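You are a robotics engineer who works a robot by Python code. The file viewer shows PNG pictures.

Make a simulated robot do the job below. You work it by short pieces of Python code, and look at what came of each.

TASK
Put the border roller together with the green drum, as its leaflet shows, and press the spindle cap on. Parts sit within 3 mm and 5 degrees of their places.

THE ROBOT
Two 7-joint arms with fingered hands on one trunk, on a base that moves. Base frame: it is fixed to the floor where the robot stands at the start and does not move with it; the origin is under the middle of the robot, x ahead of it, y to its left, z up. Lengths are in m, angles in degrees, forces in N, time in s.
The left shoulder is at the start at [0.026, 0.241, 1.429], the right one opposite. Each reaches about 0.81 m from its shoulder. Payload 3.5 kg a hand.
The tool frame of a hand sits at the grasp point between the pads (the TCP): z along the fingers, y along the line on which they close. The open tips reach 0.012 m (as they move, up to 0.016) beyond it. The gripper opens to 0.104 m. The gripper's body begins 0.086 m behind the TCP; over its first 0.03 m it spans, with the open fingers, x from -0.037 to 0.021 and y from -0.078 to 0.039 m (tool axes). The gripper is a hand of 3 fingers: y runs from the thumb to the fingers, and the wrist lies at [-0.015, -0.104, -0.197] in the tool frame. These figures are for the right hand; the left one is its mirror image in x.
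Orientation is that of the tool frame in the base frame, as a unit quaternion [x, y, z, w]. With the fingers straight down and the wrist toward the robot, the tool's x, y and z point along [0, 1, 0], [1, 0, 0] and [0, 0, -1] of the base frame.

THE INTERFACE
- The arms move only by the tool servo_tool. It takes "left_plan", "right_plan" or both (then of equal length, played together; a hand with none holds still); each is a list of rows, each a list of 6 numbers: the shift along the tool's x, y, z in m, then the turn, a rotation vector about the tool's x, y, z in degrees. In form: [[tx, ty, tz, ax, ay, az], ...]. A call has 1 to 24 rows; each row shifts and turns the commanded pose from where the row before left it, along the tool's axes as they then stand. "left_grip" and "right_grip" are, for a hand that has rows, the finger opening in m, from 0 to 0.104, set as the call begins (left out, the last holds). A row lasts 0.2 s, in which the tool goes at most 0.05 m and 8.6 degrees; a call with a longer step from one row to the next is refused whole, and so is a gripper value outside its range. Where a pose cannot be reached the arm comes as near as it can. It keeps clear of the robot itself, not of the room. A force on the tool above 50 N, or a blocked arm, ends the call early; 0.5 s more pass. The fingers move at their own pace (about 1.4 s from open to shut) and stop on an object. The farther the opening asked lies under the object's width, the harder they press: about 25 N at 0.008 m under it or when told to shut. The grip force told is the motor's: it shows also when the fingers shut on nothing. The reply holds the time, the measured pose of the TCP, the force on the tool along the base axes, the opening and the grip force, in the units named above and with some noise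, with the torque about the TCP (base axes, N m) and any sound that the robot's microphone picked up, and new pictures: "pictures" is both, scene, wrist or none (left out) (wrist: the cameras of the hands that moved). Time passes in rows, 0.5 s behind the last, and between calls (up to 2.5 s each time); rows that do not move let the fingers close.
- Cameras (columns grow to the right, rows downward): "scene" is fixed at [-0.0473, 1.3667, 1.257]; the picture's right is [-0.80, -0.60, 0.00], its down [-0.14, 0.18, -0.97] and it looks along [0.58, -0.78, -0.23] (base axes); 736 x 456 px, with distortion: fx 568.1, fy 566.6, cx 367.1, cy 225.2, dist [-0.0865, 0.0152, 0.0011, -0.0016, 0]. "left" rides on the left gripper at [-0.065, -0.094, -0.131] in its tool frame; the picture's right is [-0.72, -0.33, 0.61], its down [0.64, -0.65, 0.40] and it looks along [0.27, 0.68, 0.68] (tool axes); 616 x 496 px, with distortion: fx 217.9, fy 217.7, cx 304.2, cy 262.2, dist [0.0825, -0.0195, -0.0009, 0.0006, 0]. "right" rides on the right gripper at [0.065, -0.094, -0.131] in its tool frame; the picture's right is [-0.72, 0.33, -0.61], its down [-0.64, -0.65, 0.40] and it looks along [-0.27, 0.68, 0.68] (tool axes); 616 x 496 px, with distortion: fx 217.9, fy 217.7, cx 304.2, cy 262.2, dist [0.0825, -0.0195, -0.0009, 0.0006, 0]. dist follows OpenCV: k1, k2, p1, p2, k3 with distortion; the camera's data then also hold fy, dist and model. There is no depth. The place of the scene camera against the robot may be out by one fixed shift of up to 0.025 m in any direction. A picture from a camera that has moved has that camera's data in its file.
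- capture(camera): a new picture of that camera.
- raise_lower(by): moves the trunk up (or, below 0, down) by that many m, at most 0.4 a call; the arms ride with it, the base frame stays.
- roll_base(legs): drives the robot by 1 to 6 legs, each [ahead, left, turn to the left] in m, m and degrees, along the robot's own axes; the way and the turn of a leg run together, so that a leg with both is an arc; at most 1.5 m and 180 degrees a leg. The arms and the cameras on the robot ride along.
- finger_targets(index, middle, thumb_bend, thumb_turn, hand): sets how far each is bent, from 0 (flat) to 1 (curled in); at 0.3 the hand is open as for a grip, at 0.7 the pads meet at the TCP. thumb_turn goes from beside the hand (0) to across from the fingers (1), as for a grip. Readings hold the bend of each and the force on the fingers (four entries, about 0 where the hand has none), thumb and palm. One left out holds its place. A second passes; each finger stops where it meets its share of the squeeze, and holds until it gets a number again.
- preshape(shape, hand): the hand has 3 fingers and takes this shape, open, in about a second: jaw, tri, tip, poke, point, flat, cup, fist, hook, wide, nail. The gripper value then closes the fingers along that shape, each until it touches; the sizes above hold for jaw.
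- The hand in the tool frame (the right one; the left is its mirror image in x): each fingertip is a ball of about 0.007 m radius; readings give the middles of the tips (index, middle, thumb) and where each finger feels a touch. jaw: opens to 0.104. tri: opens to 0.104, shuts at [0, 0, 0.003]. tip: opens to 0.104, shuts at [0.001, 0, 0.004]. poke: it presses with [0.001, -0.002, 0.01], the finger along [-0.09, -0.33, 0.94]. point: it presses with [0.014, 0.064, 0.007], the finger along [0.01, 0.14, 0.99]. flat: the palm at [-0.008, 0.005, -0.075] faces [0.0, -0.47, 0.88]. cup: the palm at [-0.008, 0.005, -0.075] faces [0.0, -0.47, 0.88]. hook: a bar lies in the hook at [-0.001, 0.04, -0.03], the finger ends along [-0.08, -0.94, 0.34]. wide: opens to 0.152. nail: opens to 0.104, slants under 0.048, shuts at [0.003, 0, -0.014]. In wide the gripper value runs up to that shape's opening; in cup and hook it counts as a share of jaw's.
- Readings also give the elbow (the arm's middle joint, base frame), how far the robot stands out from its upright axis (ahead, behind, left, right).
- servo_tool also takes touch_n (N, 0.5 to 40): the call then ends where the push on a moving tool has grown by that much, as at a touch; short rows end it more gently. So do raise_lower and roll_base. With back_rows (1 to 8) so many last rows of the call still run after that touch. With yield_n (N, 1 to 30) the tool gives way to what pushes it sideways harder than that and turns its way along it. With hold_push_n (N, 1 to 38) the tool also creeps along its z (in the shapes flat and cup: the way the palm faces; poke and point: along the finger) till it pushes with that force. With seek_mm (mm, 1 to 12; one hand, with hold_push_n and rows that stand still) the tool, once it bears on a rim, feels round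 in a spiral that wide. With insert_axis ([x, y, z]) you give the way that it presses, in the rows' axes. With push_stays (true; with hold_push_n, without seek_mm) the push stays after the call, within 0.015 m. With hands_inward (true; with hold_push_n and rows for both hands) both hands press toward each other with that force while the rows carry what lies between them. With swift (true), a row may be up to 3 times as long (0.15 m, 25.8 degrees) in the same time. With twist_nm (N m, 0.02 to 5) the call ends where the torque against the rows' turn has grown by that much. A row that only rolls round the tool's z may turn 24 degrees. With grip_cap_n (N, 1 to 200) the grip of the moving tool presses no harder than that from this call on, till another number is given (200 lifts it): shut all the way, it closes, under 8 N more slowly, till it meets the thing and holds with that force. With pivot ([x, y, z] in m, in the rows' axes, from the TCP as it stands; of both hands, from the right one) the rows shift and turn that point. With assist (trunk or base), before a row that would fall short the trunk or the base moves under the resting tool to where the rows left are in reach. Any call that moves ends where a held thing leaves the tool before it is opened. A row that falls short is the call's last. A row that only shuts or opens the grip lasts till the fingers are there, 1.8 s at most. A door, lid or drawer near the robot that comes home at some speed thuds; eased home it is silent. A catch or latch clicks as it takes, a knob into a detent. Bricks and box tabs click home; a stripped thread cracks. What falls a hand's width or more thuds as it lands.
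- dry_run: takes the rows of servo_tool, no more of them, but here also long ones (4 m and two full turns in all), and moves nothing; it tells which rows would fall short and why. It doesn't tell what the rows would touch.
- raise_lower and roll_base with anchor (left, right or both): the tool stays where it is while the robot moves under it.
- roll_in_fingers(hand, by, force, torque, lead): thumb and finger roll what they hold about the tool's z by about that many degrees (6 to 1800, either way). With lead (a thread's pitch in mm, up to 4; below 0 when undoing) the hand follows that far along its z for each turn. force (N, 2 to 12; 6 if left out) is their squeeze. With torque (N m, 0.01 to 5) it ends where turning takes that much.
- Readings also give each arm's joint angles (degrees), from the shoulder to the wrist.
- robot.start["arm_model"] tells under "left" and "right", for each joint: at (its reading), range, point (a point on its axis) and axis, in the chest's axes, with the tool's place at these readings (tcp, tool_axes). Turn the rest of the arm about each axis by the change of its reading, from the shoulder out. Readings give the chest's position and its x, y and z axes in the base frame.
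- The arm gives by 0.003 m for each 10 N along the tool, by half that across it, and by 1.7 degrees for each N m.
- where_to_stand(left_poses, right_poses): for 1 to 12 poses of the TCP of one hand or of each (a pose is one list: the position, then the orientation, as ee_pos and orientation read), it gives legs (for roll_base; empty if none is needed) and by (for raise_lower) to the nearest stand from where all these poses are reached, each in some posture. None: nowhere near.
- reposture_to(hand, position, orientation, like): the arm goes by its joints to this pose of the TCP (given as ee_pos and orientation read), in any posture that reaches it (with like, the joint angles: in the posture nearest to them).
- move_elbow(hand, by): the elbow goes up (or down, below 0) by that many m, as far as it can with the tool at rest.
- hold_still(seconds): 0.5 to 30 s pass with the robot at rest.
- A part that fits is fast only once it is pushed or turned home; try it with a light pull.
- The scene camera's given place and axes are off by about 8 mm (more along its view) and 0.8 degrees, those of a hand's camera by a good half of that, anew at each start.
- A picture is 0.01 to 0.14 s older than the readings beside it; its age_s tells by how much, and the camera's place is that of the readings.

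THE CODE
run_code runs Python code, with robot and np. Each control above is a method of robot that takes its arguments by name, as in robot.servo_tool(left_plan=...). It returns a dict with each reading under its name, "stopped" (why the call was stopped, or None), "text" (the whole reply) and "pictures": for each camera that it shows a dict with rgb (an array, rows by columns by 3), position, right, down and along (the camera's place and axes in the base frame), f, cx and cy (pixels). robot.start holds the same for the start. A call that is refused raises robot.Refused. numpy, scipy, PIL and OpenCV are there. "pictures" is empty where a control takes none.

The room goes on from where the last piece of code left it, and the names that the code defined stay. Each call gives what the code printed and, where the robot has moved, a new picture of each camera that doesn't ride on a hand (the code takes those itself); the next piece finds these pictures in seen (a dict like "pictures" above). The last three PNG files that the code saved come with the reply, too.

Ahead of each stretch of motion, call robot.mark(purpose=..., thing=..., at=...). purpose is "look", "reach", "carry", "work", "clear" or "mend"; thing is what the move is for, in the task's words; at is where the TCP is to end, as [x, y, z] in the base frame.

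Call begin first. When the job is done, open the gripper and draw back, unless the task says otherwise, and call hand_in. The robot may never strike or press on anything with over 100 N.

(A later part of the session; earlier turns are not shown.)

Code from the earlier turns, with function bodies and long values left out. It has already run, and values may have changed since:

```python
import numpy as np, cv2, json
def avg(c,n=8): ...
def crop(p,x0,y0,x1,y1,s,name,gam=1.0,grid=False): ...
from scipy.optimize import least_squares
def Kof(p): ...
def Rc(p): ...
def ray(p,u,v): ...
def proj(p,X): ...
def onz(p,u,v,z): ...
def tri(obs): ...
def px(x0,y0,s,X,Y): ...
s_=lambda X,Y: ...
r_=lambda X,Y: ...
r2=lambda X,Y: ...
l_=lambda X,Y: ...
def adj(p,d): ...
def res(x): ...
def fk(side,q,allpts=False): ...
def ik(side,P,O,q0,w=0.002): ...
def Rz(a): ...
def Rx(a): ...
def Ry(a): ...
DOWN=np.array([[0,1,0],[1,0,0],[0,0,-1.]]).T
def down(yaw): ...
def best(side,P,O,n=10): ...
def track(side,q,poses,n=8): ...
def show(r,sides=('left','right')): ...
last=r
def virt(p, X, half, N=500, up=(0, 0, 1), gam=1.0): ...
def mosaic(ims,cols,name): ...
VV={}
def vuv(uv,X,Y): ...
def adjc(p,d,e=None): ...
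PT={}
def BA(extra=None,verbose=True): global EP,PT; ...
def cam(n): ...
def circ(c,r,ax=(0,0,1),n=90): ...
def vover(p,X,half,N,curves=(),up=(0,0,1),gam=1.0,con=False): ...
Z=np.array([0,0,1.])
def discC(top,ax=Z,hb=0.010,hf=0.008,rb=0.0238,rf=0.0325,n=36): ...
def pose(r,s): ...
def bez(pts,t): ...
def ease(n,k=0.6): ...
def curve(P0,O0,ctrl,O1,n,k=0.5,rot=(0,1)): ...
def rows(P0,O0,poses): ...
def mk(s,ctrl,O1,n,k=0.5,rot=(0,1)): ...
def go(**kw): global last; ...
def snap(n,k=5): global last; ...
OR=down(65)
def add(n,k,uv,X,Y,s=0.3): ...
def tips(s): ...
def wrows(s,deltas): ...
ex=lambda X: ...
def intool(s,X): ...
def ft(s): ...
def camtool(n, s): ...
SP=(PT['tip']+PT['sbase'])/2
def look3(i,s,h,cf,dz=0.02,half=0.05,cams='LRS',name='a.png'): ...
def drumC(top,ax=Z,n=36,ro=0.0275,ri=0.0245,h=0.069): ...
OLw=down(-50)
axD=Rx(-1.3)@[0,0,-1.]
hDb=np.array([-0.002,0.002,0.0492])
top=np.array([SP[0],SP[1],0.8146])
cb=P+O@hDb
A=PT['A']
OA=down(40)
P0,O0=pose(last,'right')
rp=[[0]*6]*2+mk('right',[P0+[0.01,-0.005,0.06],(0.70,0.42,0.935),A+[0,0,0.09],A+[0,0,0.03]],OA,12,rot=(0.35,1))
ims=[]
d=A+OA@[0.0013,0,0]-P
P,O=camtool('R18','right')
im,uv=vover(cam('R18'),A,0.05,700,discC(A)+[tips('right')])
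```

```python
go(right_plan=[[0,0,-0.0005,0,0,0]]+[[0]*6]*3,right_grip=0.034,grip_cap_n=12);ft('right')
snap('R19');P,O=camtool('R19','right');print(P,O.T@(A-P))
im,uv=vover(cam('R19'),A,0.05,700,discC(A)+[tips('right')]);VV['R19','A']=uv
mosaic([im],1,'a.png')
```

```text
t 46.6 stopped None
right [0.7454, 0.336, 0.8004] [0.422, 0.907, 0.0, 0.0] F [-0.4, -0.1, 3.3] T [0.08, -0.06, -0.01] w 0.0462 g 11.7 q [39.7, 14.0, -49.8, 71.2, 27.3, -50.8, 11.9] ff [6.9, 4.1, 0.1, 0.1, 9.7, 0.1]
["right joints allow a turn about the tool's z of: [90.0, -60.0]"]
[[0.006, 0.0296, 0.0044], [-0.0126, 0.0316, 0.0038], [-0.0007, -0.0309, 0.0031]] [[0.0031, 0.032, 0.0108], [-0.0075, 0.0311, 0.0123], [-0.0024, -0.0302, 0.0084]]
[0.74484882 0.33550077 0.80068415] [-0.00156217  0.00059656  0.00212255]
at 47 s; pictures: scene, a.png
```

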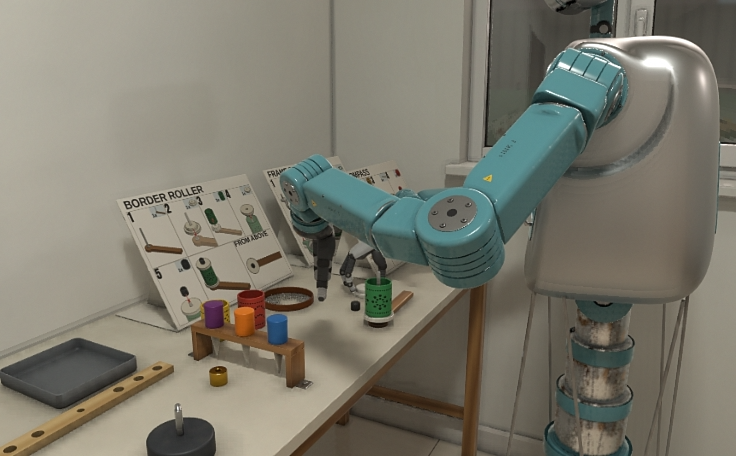

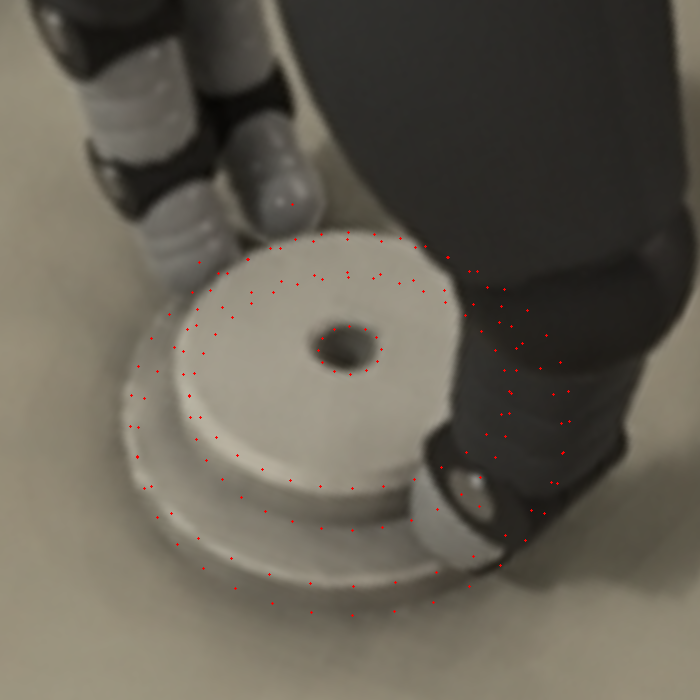

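```python
cA=onz(cam('R19'),*vuv(VV['R19','A'],345,347),0.7986);P,O=camtool('R19','right');hA=O.T@(cA-P);print(hA)
hd=10.7
Og=Rz(hd)@Ry(-45)@Rx(90)@DOWN;Ot=Rz(hd)@Ry(45)@Rx(-90)@DOWN
Hg=np.array([0.1974,0.299,0])+Rz(hd)@[0.46,-0.02,1.05]
fm=Hg+Og@(hA+[0,0,0.014])   # middle of the flange
Ht=fm-Ot@[0.0013,0,0.0035]
Hs=Ht-Ot@[0,0,0.04]
print(Hg,Ht,Hs)
PR,OR_=pose(last,'right');PL,OL_=pose(last,'left')
N=21
cr=curve(PR,OR_,[PR+[0,0,0.07],PR+[-0.03,0,0.2],Hg],Og,N,k=0.3,rot=(0.1,1))
cl=curve(PL,OL_,[PL+[0.01,-0.02,0.1],Hs-Ot@[0,0,0.08],Hs],Ot,N,k=0.3)
rp=rows(PR,OR_,cr);lp=rows(PL,OL_,cl)
print(robot.dry_run(left_plan=lp,right_plan=rp)['text'])
def sim(s,poses):
    Cp=np.array(last['chest position']);Ca=np.array(last['chest axes']).T;q=np.array(last[s+'_joint angles'])
    for i,(P,O) in enumerate(poses):
        q,e=ik(s,Ca.T@(P-Cp),Ca.T@O,q)
        if i%3==2 or i==len(poses)-1:
            pts=fk(s,q,True)[2];print(s,i,P.round(3),q.round(0),round(e,2),'elbow',(Cp+Ca@pts[3]).round(2),'wrist',(Cp+Ca@pts[5]).round(2))
sim('right',cr);sim('left',cl)
```

```text
[-0.00128316  0.00144275  0.00208544]
[0.65311522 0.36475439 1.05      ] [0.65227611 0.38452784 1.05103208] [0.64484944 0.42383235 1.05103208]
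every row is in reach
left fingertips at the last pose, as now bent (base frame): [[0.684, 0.427, 1.019], [0.672, 0.425, 1.007], [0.608, 0.414, 1.088]]
right fingertips at the last pose, as now bent (base frame): [[0.669, 0.372, 1.074], [0.683, 0.374, 1.062], [0.631, 0.363, 1.026]]
right 2 [0.744 0.336 0.824] [ 40.  16. -49.  76.  28. -55.  13.] 0.0 elbow [0.48 0.05 1.04] wrist [0.67 0.26 1.02]
right 5 [0.74  0.336 0.859] [ 37.  22. -44.  83.  42. -48.   7.] 0.0 elbow [0.47 0.02 1.04] wrist [0.68 0.21 1.03]
right 8 [0.73  0.338 0.906] [ 33.  27. -39.  88.  65. -39.  -4.] 0.0 elbow [ 0.46 -0.02  1.03] wrist [0.67 0.16 1.04]
right 11 [0.713 0.342 0.959] [ 26.  26. -29.  90.  91. -37. -24.] 0.0 elbow [ 0.43 -0.02  1.02] wrist [0.67 0.13 1.03]
right 14 [0.692 0.349 1.003] [ 20.  19. -19.  90. 108. -43. -39.] 0.0 elbow [0.4 0.  1. ] wrist [0.66 0.13 1.01]
right 17 [0.672 0.357 1.032] [ 16.  12. -13.  89. 119. -49. -47.] 0.0 elbow [0.38 0.04 0.98] wrist [0.64 0.14 0.99]
right 20 [0.653 0.365 1.05 ] [ 13.   6. -10.  87. 125. -54. -53.] 0.0 elbow [0.36 0.06 0.97] wrist [0.63 0.16 0.97]
left 2 [0.59  0.655 0.96 ] [ 31.  49. -21.  99.  82. -77. -28.] 0.0 elbow [0.27 0.79 1.1 ] wrist [0.54 0.76 1.15]
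left 5 [0.597 0.632 0.99 ] [ 34.  47. -20.  96.  86. -80. -11.] 0.0 elbow [0.29 0.78 1.1 ] wrist [0.56 0.76 1.17]
left 8 [0.608 0.592 1.017] [ 35.  44. -19.  97.  88. -79.  11.] 0.0 elbow [0.3  0.77 1.09] wrist [0.57 0.75 1.17]
left 11 [0.62  0.539 1.037] [ 33.  40. -19. 100.  87. -74.  36.] 0.0 elbow [0.3  0.75 1.07] wrist [0.56 0.72 1.16]
left 14 [0.632 0.489 1.047] [ 28.  35. -19. 106.  81. -68.  61.] 0.0 elbow [0.29 0.73 1.05] wrist [0.55 0.68 1.14]
left 17 [0.64  0.451 1.05 ] [ 24.  29. -20. 111.  73. -63.  81.] 0.0 elbow [0.29 0.71 1.02] wrist [0.54 0.64 1.12]
left 20 [0.645 0.424 1.051] [ 20.  24. -20. 114.  63. -61.  97.] 0.0 elbow [0.28 0.68 1.  ] wrist [0.53 0.6  1.11]
at 47 s; pictures: scene
```

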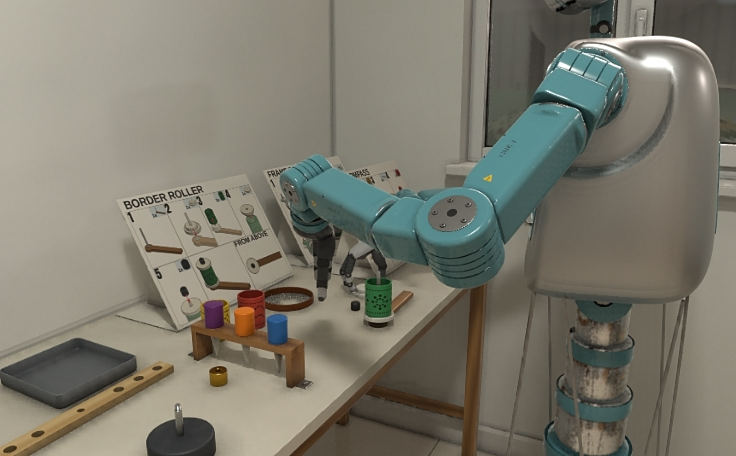

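```python
robot.mark(purpose='carry',thing='upper end disc',at=Hg.round(4).tolist())
go(left_plan=lp,right_plan=rp);ft('right')
for n in('L20','R20','S20'): snap(n)
P,O=camtool('R20','right');c=P+O@hA;ax=-O[:,2];print(c,ax)
ims=[]
for n in('L20','R20','S20'):
    im,uv=vover(cam(n),c-0.014*ax,0.06,600,discC(c,ax)+[circ(c-0.018*ax,0.0045,ax,12),tips('left')]);VV[n,'A']=uv;ims.append(im)
mosaic(ims,3,'a.png')
Pl,Ol=camtool('L20','left');print(Ol.T@(c-0.014*ax-Pl),Ol.T@ax,intool('left',pose(last,'right')[0]+pose(last,'right')[1]@(hA+[0,0,0.014])))
```

```text
t 51.3 stopped None
left [0.6427, 0.4248, 1.05] [0.21, 0.674, -0.627, 0.331] F [0.8, -0.5, 0.2] T [-0.01, 0.01, 0.03] w 0.0884 g 0.1 q [20.1, 25.4, -20.9, 114.5, 64.6, -59.5, 97.3] ff [0.0, 0.0, 0.0, 0.1, 0.0, 0.1]
right [0.6538, 0.3639, 1.0492] [0.21, 0.676, 0.625, -0.33] F [0.0, -0.4, 1.0] T [-0.02, -0.03, -0.02] w 0.0459 g 12.3 q [13.5, 7.6, -12.7, 86.5, 128.5, -52.5, -54.4] ff [6.5, 4.3, 0.0, 0.0, 11.3, 0.0]
["left joints allow a turn about the tool's z of: [40.0, -120.0]", "right joints allow a turn about the tool's z of: [40.0, -120.0]"]
[[0.0071, 0.0306, 0.0037], [-0.011, 0.0319, 0.0037], [-0.0007, -0.0309, 0.0031]] [[0.0017, 0.0316, 0.0108], [-0.0076, 0.0307, 0.0117], [-0.0013, -0.0308, 0.0079]]
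[0.65706976 0.36517174 1.04982257] [ 1.84846281e-01 -9.82767244e-01  6.29637360e-04]
[-0.00119523  0.00062941  0.04824334] [4.07809919e-04 1.71430252e-03 9.99998447e-01] [-0.0006  0.0019  0.0458]
at 51 s; pictures: scene, a.png
```

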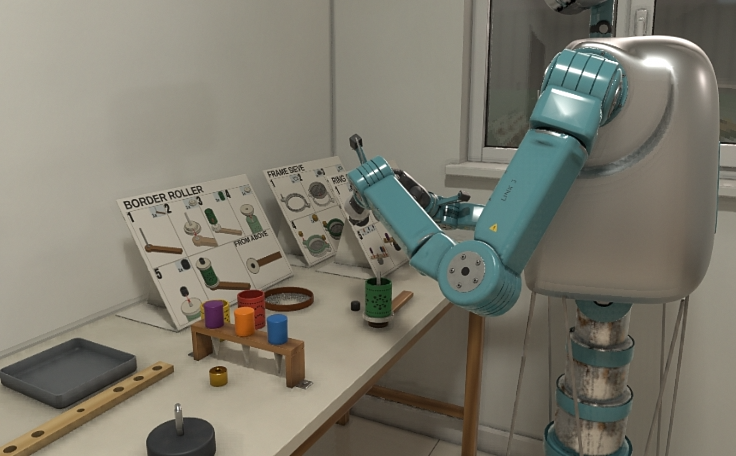

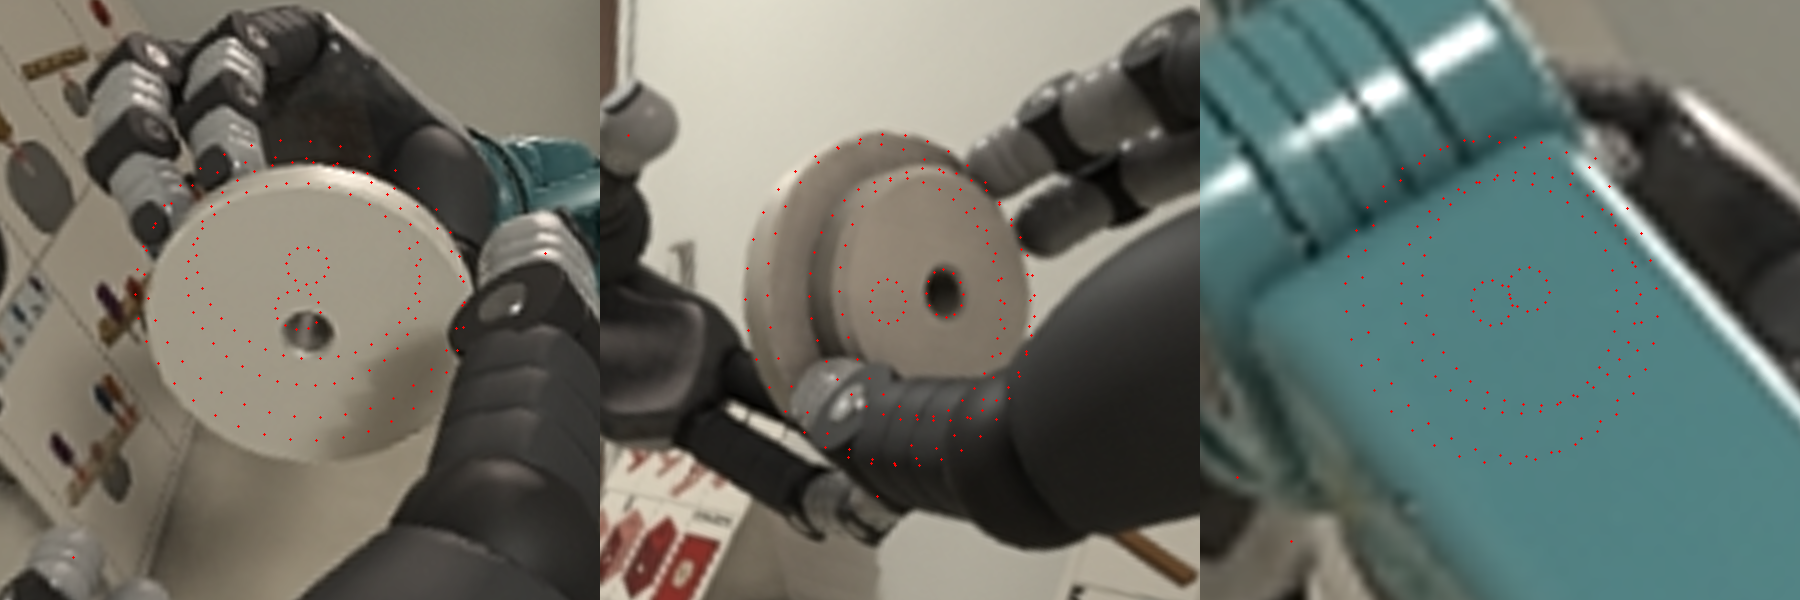

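```python
def ray_tool(n,s,uv):
    P,O=camtool(n,s);o,d=ray(cam(n),*uv);return O.T@(o-P),O.T@d
o,d=ray_tool('L20','left',vuv(VV['L20','A'],307,331))
for z in (0.038,0.040,0.042,0.044): print((o+d*(z-o[2])/d[2]).round(4))
# fit flat-face rim
rim=[(148,325),(170,398),(230,443),(320,461),(390,445),(440,410),(472,300),(440,232),(380,192),(300,183),(220,202),(165,258)]
rs=[ray_tool('L20','left',vuv(VV['L20','A'],*p)) for p in rim]
def f(x):
    return [np.linalg.norm((o+d*(x[2]-o[2])/d[2])[:2]-x[:2])-0.032 for o,d in rs]
s=least_squares(f,[0,0,0.04]);print(s.x.round(4),(s.fun*1000).round(1))
o,d=ray_tool('R20','right',vuv(VV['R20','A'],640,125));Pr,Or=camtool('R20','right')
th=Or.T@(Pl+Ol@np.array(last['left_fingertips'][2])-Pr);print(th,(o+d*((th-o)@d))-th, Ol.T@Or@((o+d*((th-o)@d))-th))
```

```text
[ 0.001  -0.0007  0.038 ]
[0.0018 0.0004 0.04  ]
[0.0025 0.0014 0.042 ]
[0.0033 0.0025 0.044 ]
[ 0.0016 -0.0003  0.0386] [-0.5  1.5  0.9 -0.2 -0.8 -0.9 -0.1  1.1  1.  -0.5 -0.6 -1.2]
[ 5.12620184e-02 -4.71660570e-05  6.11184478e-02] [ 0.0018975   0.00276703 -0.00125648] [-0.00277646 -0.00188076  0.00126084]
at 51 s; pictures: none, as the robot has not moved
```

```python
robot.mark(purpose='reach',thing='upper end disc',at=Ht.round(4).tolist())
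P0,O0=pose(last,'left')
go(left_plan=mk('left',[P0+O0@[0.0003,0.0004,0.041]],None,5),left_grip=0.072);ft('left')
for n in('L21','R21'): snap(n)
P,O=camtool('R21','right');c=P+O@hA;ax=-O[:,2]
Pl,Ol=camtool('L21','left');cf=Pl+Ol@[0.0013,0,-0.0005]
im,uv=vover(cam('L21'),cf,0.06,800,[circ(cf,0.0325,Ol[:,2],36),circ(cf,0.0045,Ol[:,2],12),tips('left')],up=-Ol[:,2]);VV['L21','A']=uv
im2,uv=vover(cam('R21'),c-0.014*ax,0.06,800,discC(c,ax)+[tips('left')],up=ax);VV['R21','A']=uv
mosaic([im,im2],2,'a.png')
print(Ol.T@(c-0.014*ax-Pl),intool('left',pose(last,'right')[0]+pose(last,'right')[1]@(hA+[0,0,0.014])))
```

```text
t 52.7 stopped None
left [0.6528, 0.3847, 1.0515] [0.21, 0.673, -0.627, 0.33] F [0.7, 0.3, 0.0] T [-0.03, 0.03, -0.03] w 0.0726 g 0.0 q [22.3, 19.8, -25.5, 113.7, 57.0, -59.6, 101.4] ff [0.1, 0.1, 0.0, 0.1, 0.0, 0.1]
["left joints allow a turn about the tool's z of: [40.0, -120.0]"]
[[-0.0058, 0.0434, 0.0034], [0.0112, 0.0429, 0.0035], [0.0008, -0.0433, 0.0033]] None
[0.0008792  0.00192457 0.00610178] [0.0021 0.0011 0.0047]
at 53 s; pictures: scene, a.png
```

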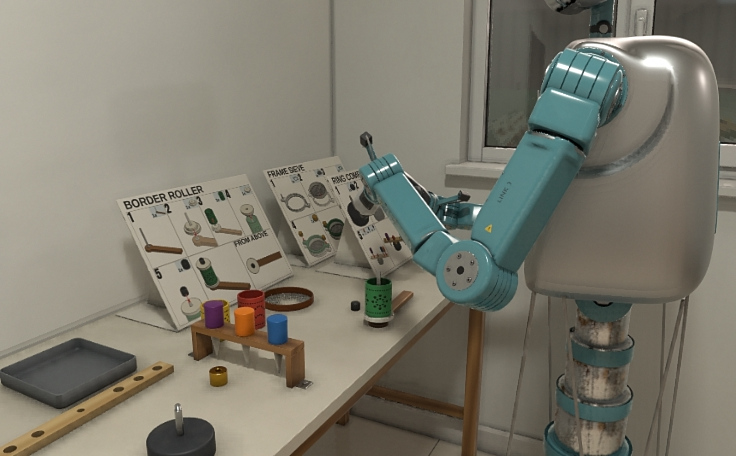

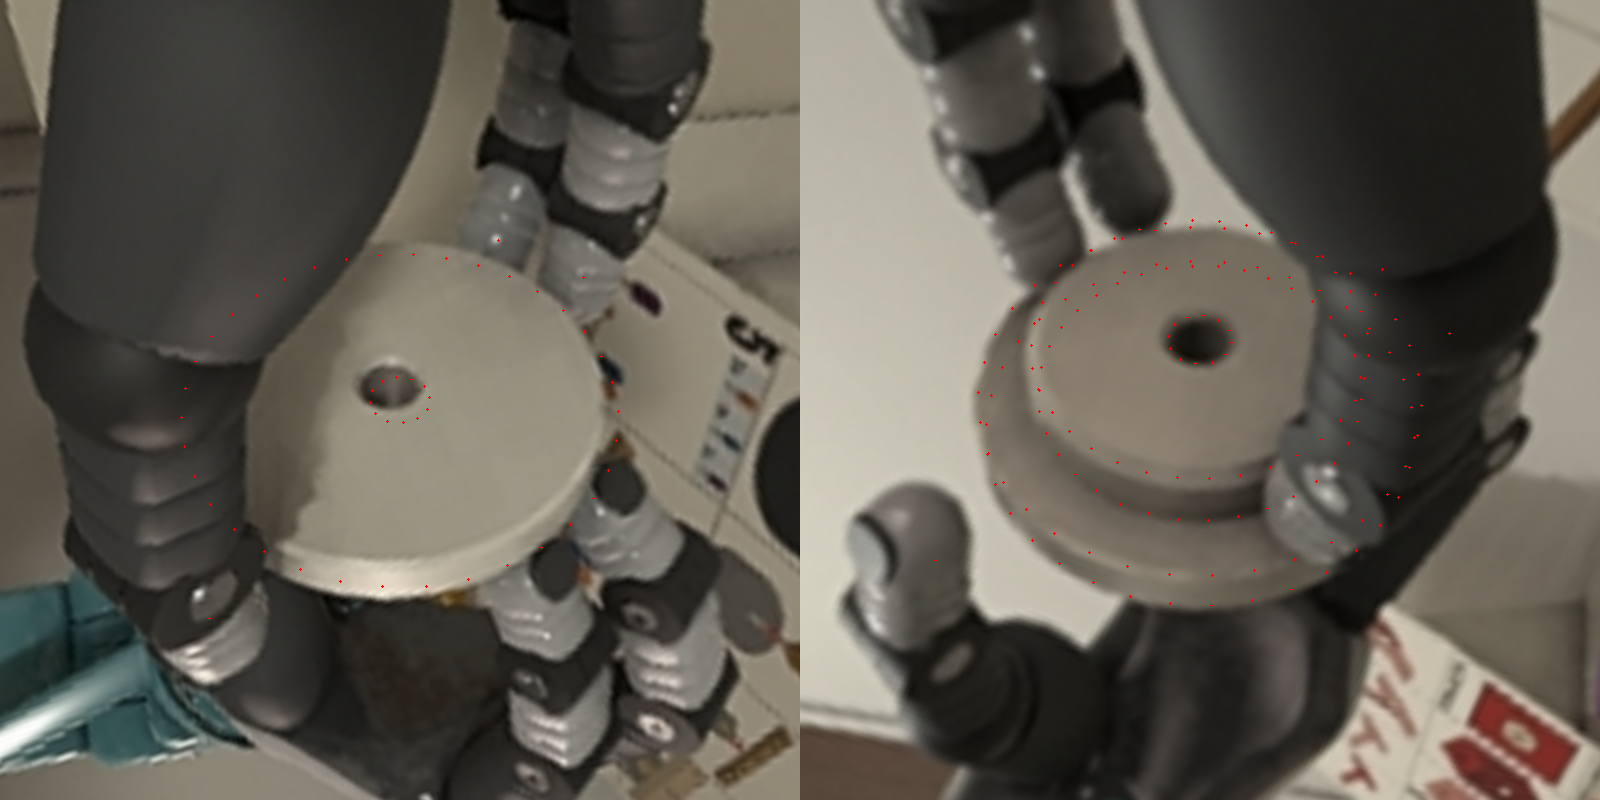

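```python
Pr,Or=camtool('R21','right');Pl,Ol=camtool('L21','left')
oL,dL=ray_tool('L21','left',vuv(VV['L21','A'],389,387))
oR,dR=ray_tool('R21','right',vuv(VV['R21','A'],910,537))
thumb=np.array([0.0003,-0.0433,0.003]);ff=hA+[0,0,0.018]
def f(X):
    a=np.cross(X-oL,dL)
    t=ff+Or.T@Ol@(thumb-X);b=np.cross(t-oR,dR);return np.concatenate([a,b])*1000
s=least_squares(f,[0,0,0]);print(s.x.round(4),s.fun.round(1))
for z in (-0.004,-0.002,0,0.002): print((oL+dL*(z-oL[2])/dL[2]).round(4))
```

```text
[0.0057 0.0029 0.002 ] [ 0.1 -0.1  0.1 -0.1  0.  -0. ]
[ 0.0023 -0.0014 -0.004 ]
[ 0.0034  0.0001 -0.002 ]
[0.0045 0.0015 0.    ]
[0.0055 0.0029 0.002 ]
at 53 s; pictures: none, as the robot has not moved
```

```python
go(left_plan=[[0.0015,0.0005,0.0008,0,0,0]]*2+[[0]*6]*4,left_grip=0.048,grip_cap_n=12);ft('left');show(last,['right']);ft('right')
for n in('L22','R22'): snap(n)
P,O=camtool('R22','right');c=P+O@hA;ax=-O[:,2]
Pl,Ol=camtool('L22','left');cf=Pl+Ol@[0.0013,0,-0.0005]
im,uv=vover(cam('L22'),cf,0.06,800,[circ(cf,0.0325,Ol[:,2],36),circ(cf,0.0045,Ol[:,2],12),tips('left')],up=-Ol[:,2]);VV['L22','A']=uv
im2,uv=vover(cam('R22'),c-0.014*ax,0.06,800,discC(c,ax)+[tips('left')],up=ax);VV['R22','A']=uv
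mosaic([im,im2],2,'a.png')
```

```text
t 53.9 stopped None
left [0.65, 0.3814, 1.0477] [0.21, 0.674, -0.626, 0.331] F [1.4, -0.5, 0.8] T [0.01, 0.03, 0.03] w 0.0587 g 11.6 q [21.7, 19.8, -25.7, 113.7, 56.7, -59.2, 101.1] ff [7.1, 4.0, 0.0, 0.0, 11.2, 0.0]
["left joints allow a turn about the tool's z of: [40.0, -120.0]"]
[[-0.0049, 0.0371, 0.0039], [0.0113, 0.0376, 0.0038], [-0.0004, -0.0374, 0.0031]] [[-0.006, 0.0324, 0.0044], [0.0085, 0.0314, 0.0039], [0.0, -0.0332, 0.0031]]
t 53.9 stopped None
right [0.6533, 0.3638, 1.0489] [0.21, 0.676, 0.623, -0.331] F [-1.3, -0.4, -1.0] T [0.0, 0.01, 0.01] w 0.0456 g 12.5 q [13.5, 7.7, -12.7, 86.6, 128.4, -52.5, -54.3] ff [6.1, 4.0, 0.1, 0.0, 12.0, 0.0]
[[0.0069, 0.0282, 0.0035], [-0.011, 0.0319, 0.0037], [0.0005, -0.0315, 0.0028]] [[0.0026, 0.0312, 0.0111], [-0.0072, 0.031, 0.0124], [-0.0004, -0.032, 0.0081]]
at 54 s; pictures: scene, a.png
```

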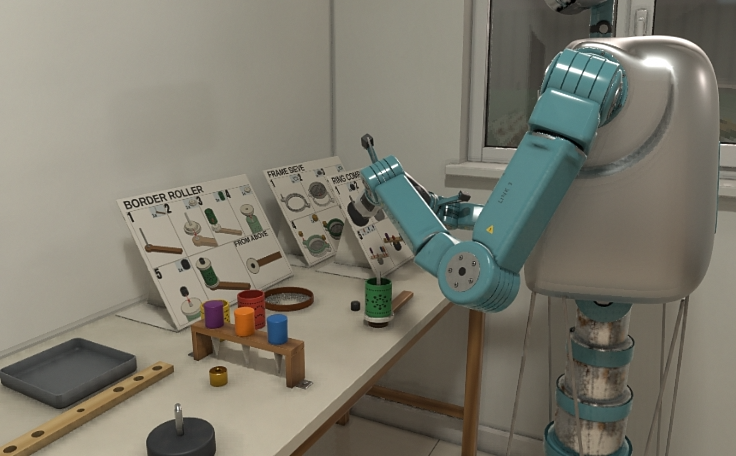

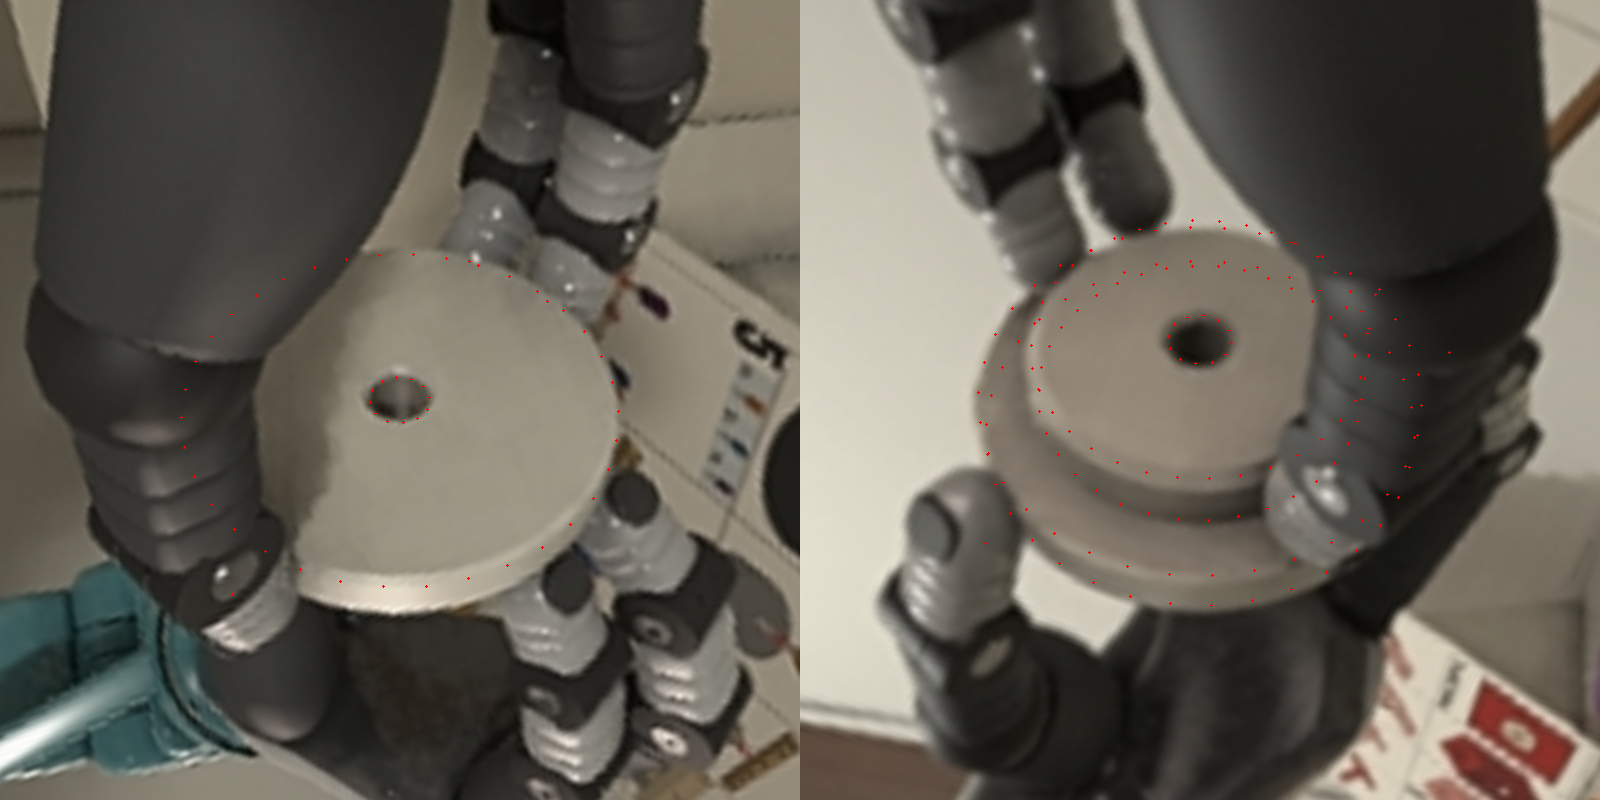

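```python
robot.mark(purpose='clear',thing='upper end disc',at=(pose(last,'right')[0]-0.025*Og[:,2]).round(4).tolist())
go(right_plan=[[0]*6]*2+[[0,0,-0.008,0,0,0],[0,0,-0.017,0,0,0]],right_grip=0.07);show(last,['left']);ft('left')
snap('L23');snap('R23')
Pl,Ol=camtool('L23','left');cf=Pl+Ol@[0.0013,0,-0.0005]
im,uv=vover(cam('L23'),cf,0.06,800,[circ(cf,0.0325,Ol[:,2],36),circ(cf,0.0045,Ol[:,2],12),tips('left')],up=-Ol[:,2]);VV['L23','A']=uv
im2,uv=vover(cam('R23'),cf,0.06,800,discC(cf+0.018*Ol[:,2],Ol[:,2])+[tips('left')],up=Ol[:,2]);VV['R23','A']=uv
mosaic([im,im2],2,'a.png')
OL=down(-20);hU=np.array([0.0013,0,-0.0005])
tgt=SP+[0,0,0.018+0.009]-OL@hU
PR,OR_=pose(last,'right');PL,OL_=pose(last,'left');N=21
Wr=np.array([0.675,0.265,0.885])
cr=curve(PR,OR_,[PR-0.07*OR_[:,2],Wr+[0,0,0.08],Wr],OR,N,k=0.3)
cl=curve(PL,OL_,[PL+[-0.02,0.07,0],tgt+[0,0,0.08],tgt],OL,N,k=0.3,rot=(0,0.92))
rp=rows(PR,OR_,cr);lp=rows(PL,OL_,cl)
print(robot.dry_run(left_plan=lp,right_plan=rp)['text']);sim('right',cr);sim('left',cl)
```

```text
t 55.8 stopped None
right [0.6591, 0.3376, 1.0455] [0.211, 0.676, 0.624, -0.331] F [-0.1, -0.1, -0.6] T [0.03, 0.04, 0.06] w 0.0716 g 0.0 q [12.9, 9.8, -10.3, 86.3, 129.9, -55.1, -53.6] ff [0.0, 0.1, 0.0, 0.0, 0.1, 0.1]
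["right joints allow a turn about the tool's z of: [50.0, -120.0]"]
t 55.8 stopped None
left [0.6499, 0.3813, 1.0476] [0.21, 0.674, -0.626, 0.331] F [0.4, -0.2, -0.4] T [0.0, 0.0, 0.0] w 0.0581 g 12.4 q [21.7, 19.8, -25.7, 113.7, 56.8, -59.2, 101.1] ff [6.7, 4.5, 0.0, 0.0, 11.2, 0.1]
[[-0.0049, 0.0371, 0.0039], [0.0113, 0.0376, 0.0038], [-0.0004, -0.0374, 0.0031]] [[-0.0053, 0.0323, 0.0038], [0.009, 0.0314, 0.0041], [-0.0006, -0.0333, 0.0031]]
every row is in reach
left fingertips at the last pose, as now bent (base frame): [[0.644, 0.446, 0.918], [0.65, 0.462, 0.918], [0.576, 0.478, 0.919]]
right fingertips at the last pose, as now bent (base frame): [[0.687, 0.308, 0.884], [0.702, 0.301, 0.884], [0.656, 0.229, 0.884]]
right 2 [0.663 0.318 1.043] [ 14.  18. -12.  91. 125. -53. -48.] 0.0 elbow [0.38 0.   0.99] wrist [0.64 0.1  0.99]
right 5 [0.667 0.299 1.033] [ 17.  26. -14.  95. 119. -51. -43.] 0.0 elbow [ 0.39 -0.03  1.  ] wrist [0.65 0.08 1.03]
right 8 [0.67  0.282 1.011] [ 20.  34. -19.  98. 109. -51. -36.] 0.0 elbow [ 0.41 -0.07  1.03] wrist [0.66 0.06 1.06]
right 11 [0.673 0.271 0.978] [ 26.  39. -26. 101.  94. -51. -28.] 0.0 elbow [ 0.43 -0.08  1.05] wrist [0.66 0.07 1.08]
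right 14 [0.674 0.266 0.941] [ 30.  40. -34. 103.  77. -54. -20.] 0.0 elbow [ 0.45 -0.08  1.06] wrist [0.66 0.1  1.09]
right 17 [0.675 0.265 0.91 ] [ 34.  38. -40. 103.  64. -59. -15.] 0.0 elbow [ 0.46 -0.07  1.06] wrist [0.65 0.13 1.09]
right 20 [0.675 0.265 0.885] [ 36.  35. -45. 102.  53. -63. -12.] 0.0 elbow [ 0.47 -0.05  1.06] wrist [0.64 0.16 1.08]
left 2 [0.644 0.402 1.046] [ 26.  25. -27. 113.  61. -63.  92.] 0.0 elbow [0.3  0.68 1.02] wrist [0.54 0.58 1.13]
left 5 [0.636 0.422 1.04 ] [ 31.  30. -29. 113.  63. -67.  81.] 0.0 elbow [0.32 0.71 1.04] wrist [0.55 0.59 1.15]
left 8 [0.628 0.441 1.026] [ 37.  33. -34. 113.  62. -71.  68.] 0.0 elbow [0.33 0.73 1.06] wrist [0.55 0.59 1.17]
left 11 [0.62  0.455 1.002] [ 42.  35. -41. 115.  55. -75.  55.] 0.0 elbow [0.34 0.73 1.07] wrist [0.55 0.58 1.18]
left 14 [0.615 0.461 0.973] [ 44.  35. -49. 117.  45. -76.  45.] 0.0 elbow [0.35 0.73 1.08] wrist [0.54 0.55 1.16]
left 17 [0.613 0.464 0.946] [ 45.  35. -57. 119.  34. -76.  38.] 0.0 elbow [0.35 0.73 1.08] wrist [0.52 0.52 1.14]
left 20 [0.612 0.464 0.922] [ 43.  35. -59. 117.  30. -73.  36.] 0.0 elbow [0.35 0.73 1.07] wrist [0.52 0.51 1.12]
at 56 s; pictures: scene, a.png
```

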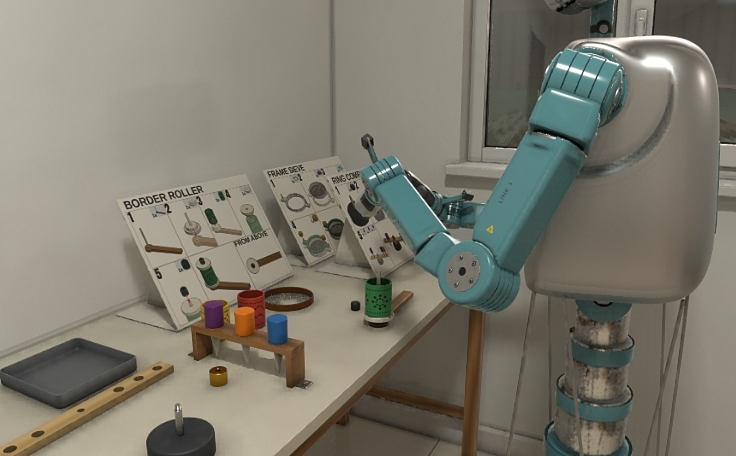

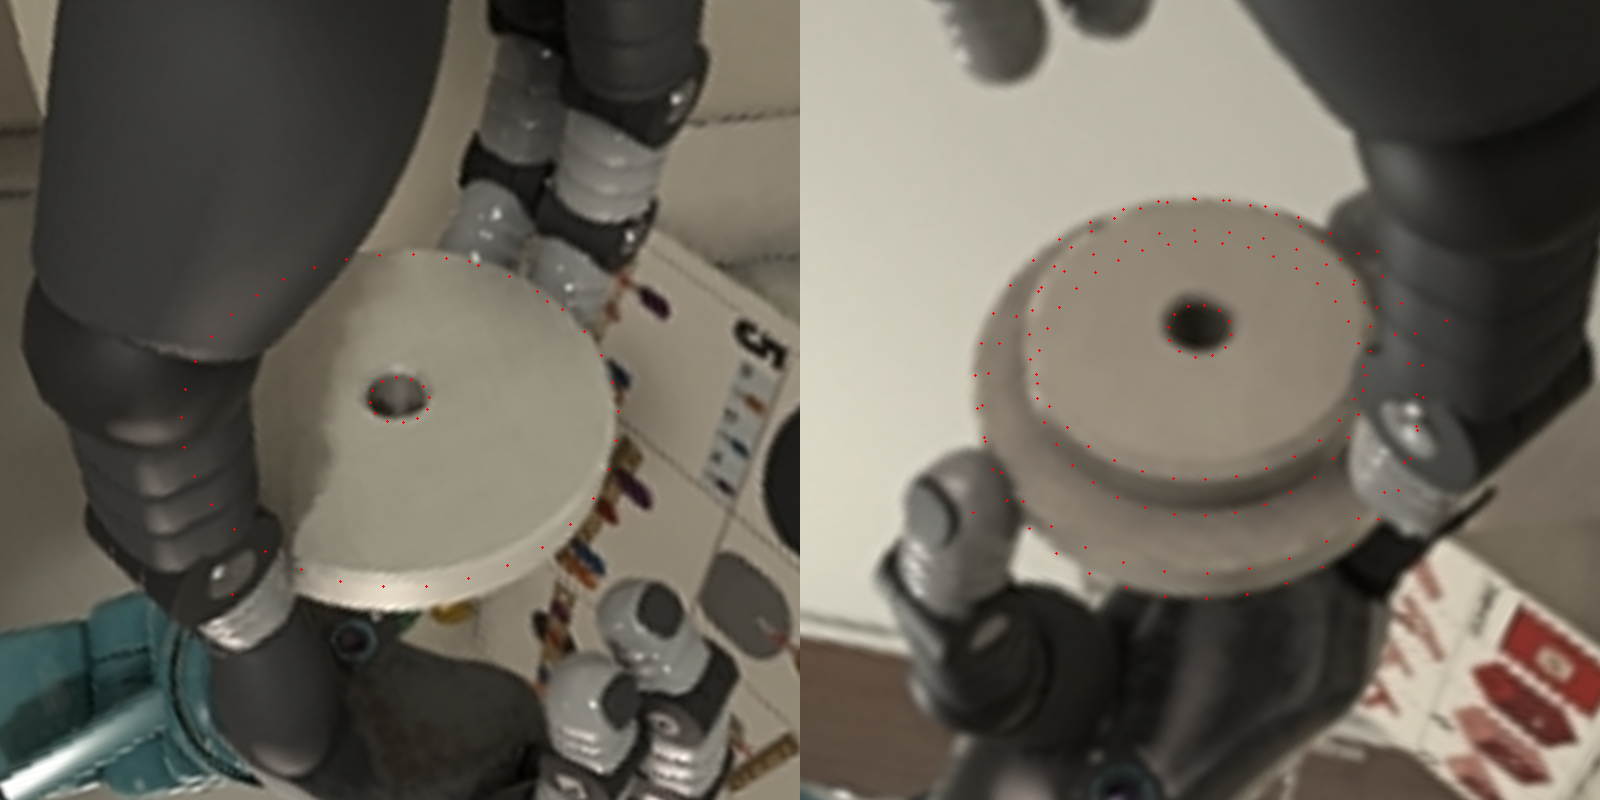

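```python
robot.mark(purpose='carry',thing='upper end disc',at=tgt.round(4).tolist())
go(left_plan=lp,right_plan=rp,right_grip=0.04);ft('left')
hU=np.array([0.0016,-0.0002,-0.0005])
def discU(c): return discC(c-0.018*Z,-Z)[:4]+[circ(c,0.0045,n=12)]
c=look3(24,'left',hU,discU,dz=0.025)
```

```text
t 60.4 stopped None
left [0.6112, 0.4635, 0.9223] [0.818, 0.575, 0.0, -0.002] F [0.4, -0.3, 0.8] T [0.0, 0.01, 0.02] w 0.0589 g 12.0 q [43.1, 34.2, -59.1, 117.0, 30.1, -73.8, 36.0] ff [6.7, 4.8, 0.0, 0.0, 11.2, 0.0]
right [0.6734, 0.2677, 0.8888] [0.216, 0.976, 0.001, 0.004] F [0.3, -0.1, 0.0] T [0.01, 0.01, 0.0] w 0.0391 g 0.0 q [37.1, 35.9, -47.2, 103.1, 53.1, -62.0, -9.5] ff [0.0, 0.0, 0.0, 0.0, 0.0, 0.0]
["left joints allow a turn about the tool's z of: [200.0, -60.0]", "right joints allow a turn about the tool's z of: [120.0, -170.0]"]
[[-0.0049, 0.0371, 0.0039], [0.0113, 0.0376, 0.0038], [-0.0007, -0.0378, 0.0036]] [[-0.0054, 0.0322, 0.0042], [0.0094, 0.0321, 0.0042], [-0.0001, -0.0326, 0.0029]]
P [0.6127 0.4637 0.9227] c [0.6131 0.4653 0.9232] c-SP [0.0003 0.     0.0278] tilt [-0.12  0.03]
at 60 s; pictures: scene, a.png
```

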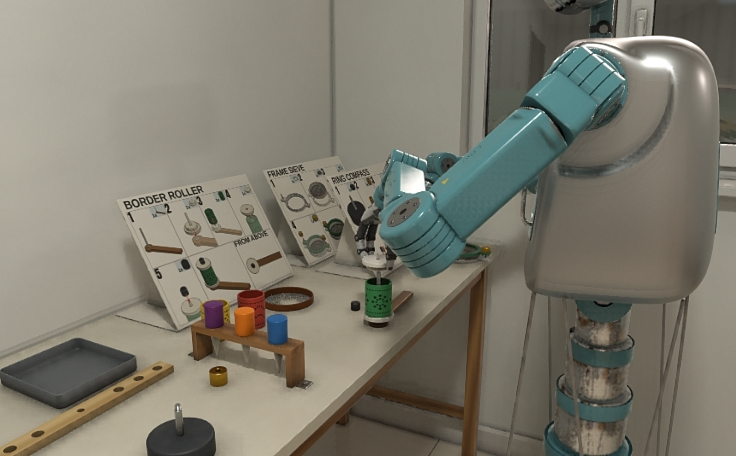

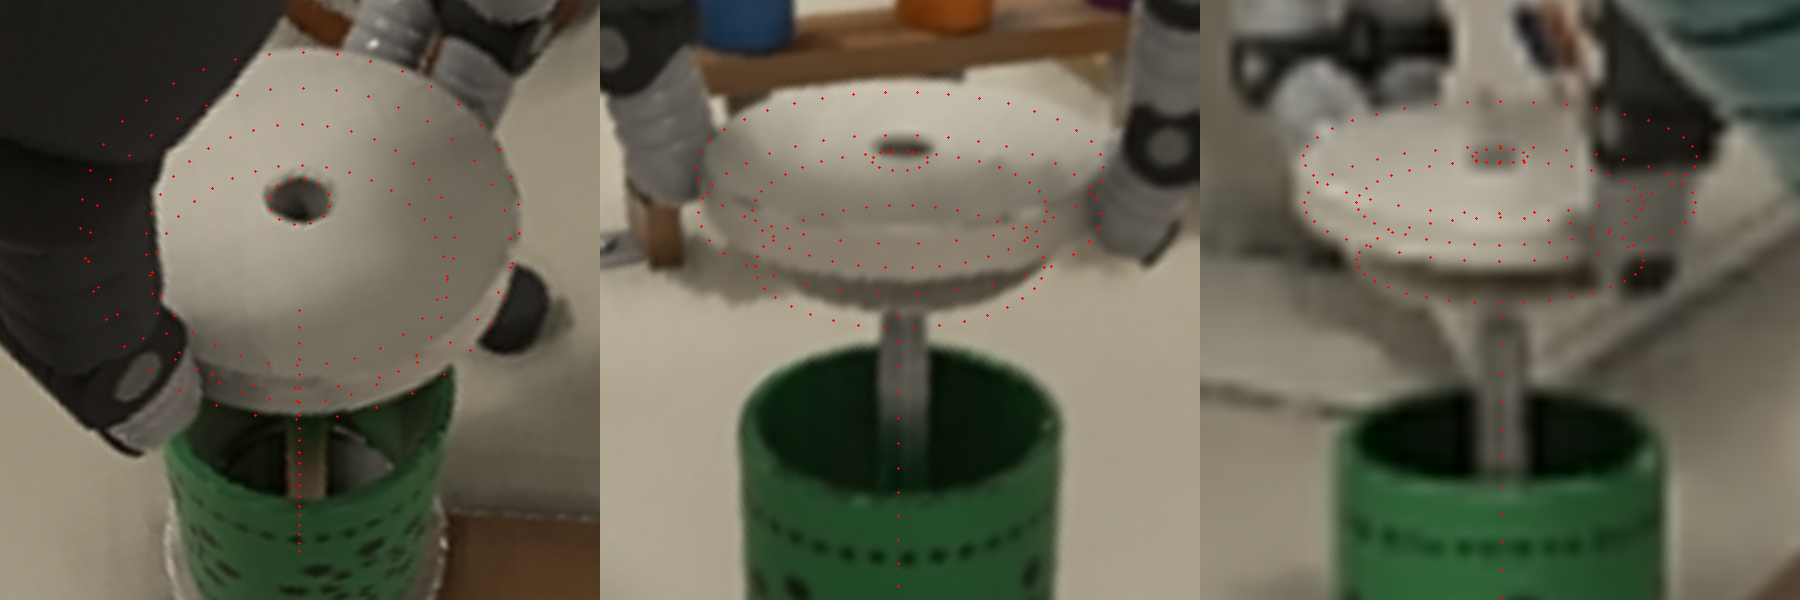

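```python
robot.mark(purpose='carry',thing='upper end disc',at=[0.6122,0.4624,0.883])
go(left_plan=wrows('left',[(-0.0002,-0.0013,-0.003),(0,0,-0.003)]+[(0,0,-0.002)]*5+[(0,0,-0.004)]*3+[(0,0,-0.002)]*8),touch_n=3);ft('left')
c=look3(25,'left',hU,discU,dz=0.015)
```

```text
t 64.6 stopped stopped in row 18 (left hand): the force on the tool changed by as much as was asked; the commanded pose now lies on the row's line, as far along as the tool got
left [0.6106, 0.4633, 0.8814] [0.818, 0.575, -0.001, -0.002] F [-0.2, 0.6, -0.2] T [0.03, 0.03, -0.01] w 0.0589 g 12.5 q [39.3, 33.6, -60.8, 112.5, 26.0, -67.9, 35.3] ff [7.1, 4.8, 0.1, 0.0, 11.6, 0.0]
["left joints allow a turn about the tool's z of: [200.0, -80.0]", "stopped in row 18 (left hand): the force on the tool changed by as much as was asked; the commanded pose now lies on the row's line, as far along as the tool got"]
[[-0.0058, 0.0359, 0.0042], [0.0116, 0.036, 0.0035], [-0.0002, -0.0375, 0.0026]] [[-0.0054, 0.0322, 0.004], [0.009, 0.032, 0.0044], [-0.0006, -0.0326, 0.0031]]
P [0.6114 0.4618 0.8832] c [0.6118 0.4634 0.8837] c-SP [-0.001  -0.0019 -0.0117] tilt [-0.27  0.19]
at 65 s; pictures: scene, a.png
```

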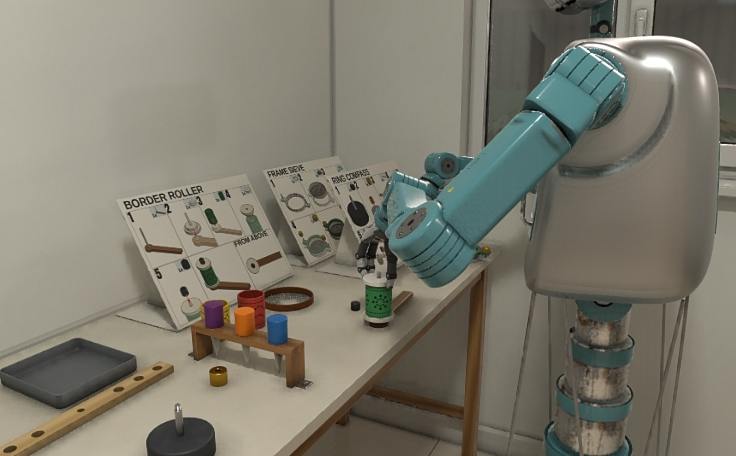

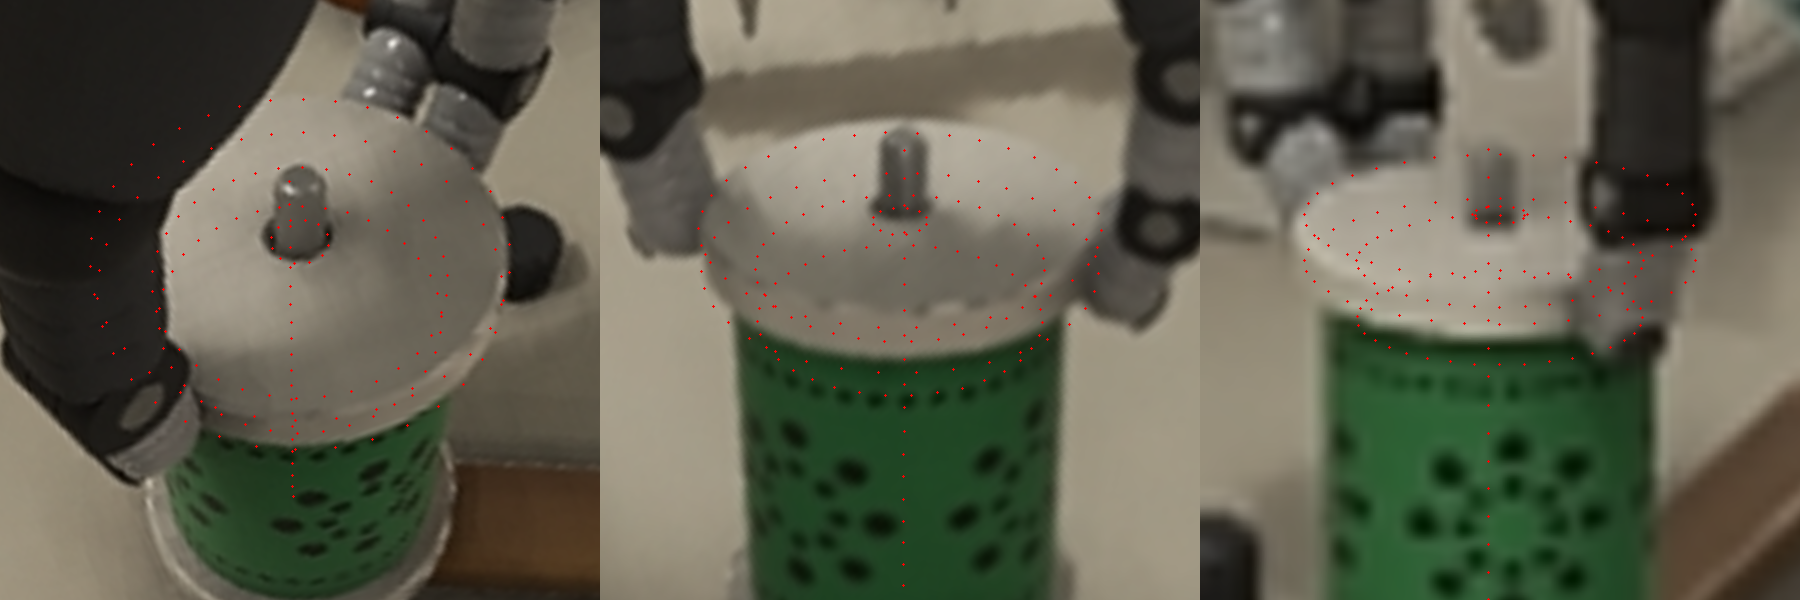

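```python
C=PT['cap'].copy();C[2]=0.798
robot.mark(purpose='clear',thing='upper end disc',at=[0.585,0.665,0.92])
go(left_plan=[[0]*6]*2+wrows('left',[(0,0,0.008),(0,0,0.017)]),left_grip=0.085)
P0=pose(last,'left')[0]
lp=mk('left',[P0+[0.005,0.03,0.04],(0.595,0.60,0.95),(0.585,0.665,0.92)],OLw,9,k=0.3)+[[0]*6]*3
P0=pose(last,'right')[0]
tg=C+OR@[0.0013,0,0]+[0,0,0.027]
rp=[[0]*6]*3+mk('right',[(0.695,0.36,0.885),tg+[0,0,0.045],tg],OR,9)
robot.mark(purpose='reach',thing='spindle cap',at=tg.round(4).tolist())
print(robot.dry_run(left_plan=lp,right_plan=rp)['text'])
go(left_plan=lp,right_plan=rp)
for n in('L26','R26','S26'): snap(n)
def capC(top,ax=Z,r=0.0105,h=0.0174,n=24): return [circ(top,r,ax,n),circ(top-h*np.array(ax),r,ax,n)]
ims=[]
for n in('L26','R26','S26'):
    im,uv=vover(cam(n),C-[0,0,0.008],0.03,600,capC(C),gam=0.7);VV[n,'C']=uv;ims.append(im)
for n in('L26','R26','S26'):
    im,uv=vover(cam(n),SP-[0,0,0.04],0.075,600,[SP]);VV[n,'d']=uv;ims.append(im)
mosaic(ims,3,'a.png')
```

```text
t 66.8 stopped None
left [0.6101, 0.4642, 0.9069] [0.818, 0.575, -0.001, -0.001] F [0.3, -0.1, 0.1] T [0.02, 0.01, 0.0] w 0.0848 g 0.0 q [41.0, 34.3, -59.4, 115.7, 28.3, -71.6, 35.6] ff [0.0, 0.1, 0.1, 0.0, 0.0, 0.1]
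["left joints allow a turn about the tool's z of: [200.0, -80.0]"]
every row is in reach
left fingertips at the last pose, as now bent (base frame): [[0.614, 0.623, 0.916], [0.627, 0.633, 0.916], [0.554, 0.703, 0.917]]
right fingertips at the last pose, as now bent (base frame): [[0.707, 0.459, 0.822], [0.723, 0.451, 0.822], [0.69, 0.406, 0.823]]
t 69.6 stopped None
left [0.5846, 0.663, 0.9192] [0.939, 0.343, 0.001, -0.002] F [0.1, -0.3, -0.7] T [0.03, 0.04, -0.01] w 0.0848 g 0.1 q [42.3, 63.1, -51.0, 100.4, 89.1, -53.4, -38.2] ff [0.1, 0.1, 0.0, 0.1, 0.0, 0.0]
right [0.6997, 0.4303, 0.8253] [0.215, 0.977, 0.002, 0.002] F [0.7, -0.7, 0.3] T [-0.01, -0.01, 0.02] w 0.0391 g 0.0 q [45.9, 5.5, -55.4, 65.8, 42.7, -52.2, -12.0] ff [0.0, 0.0, 0.0, 0.1, 0.1, 0.1]
["left joints allow a turn about the tool's z of: [150.0, -120.0]", "right joints allow a turn about the tool's z of: [70.0, -40.0]"]
at 70 s; pictures: scene, a.png
```

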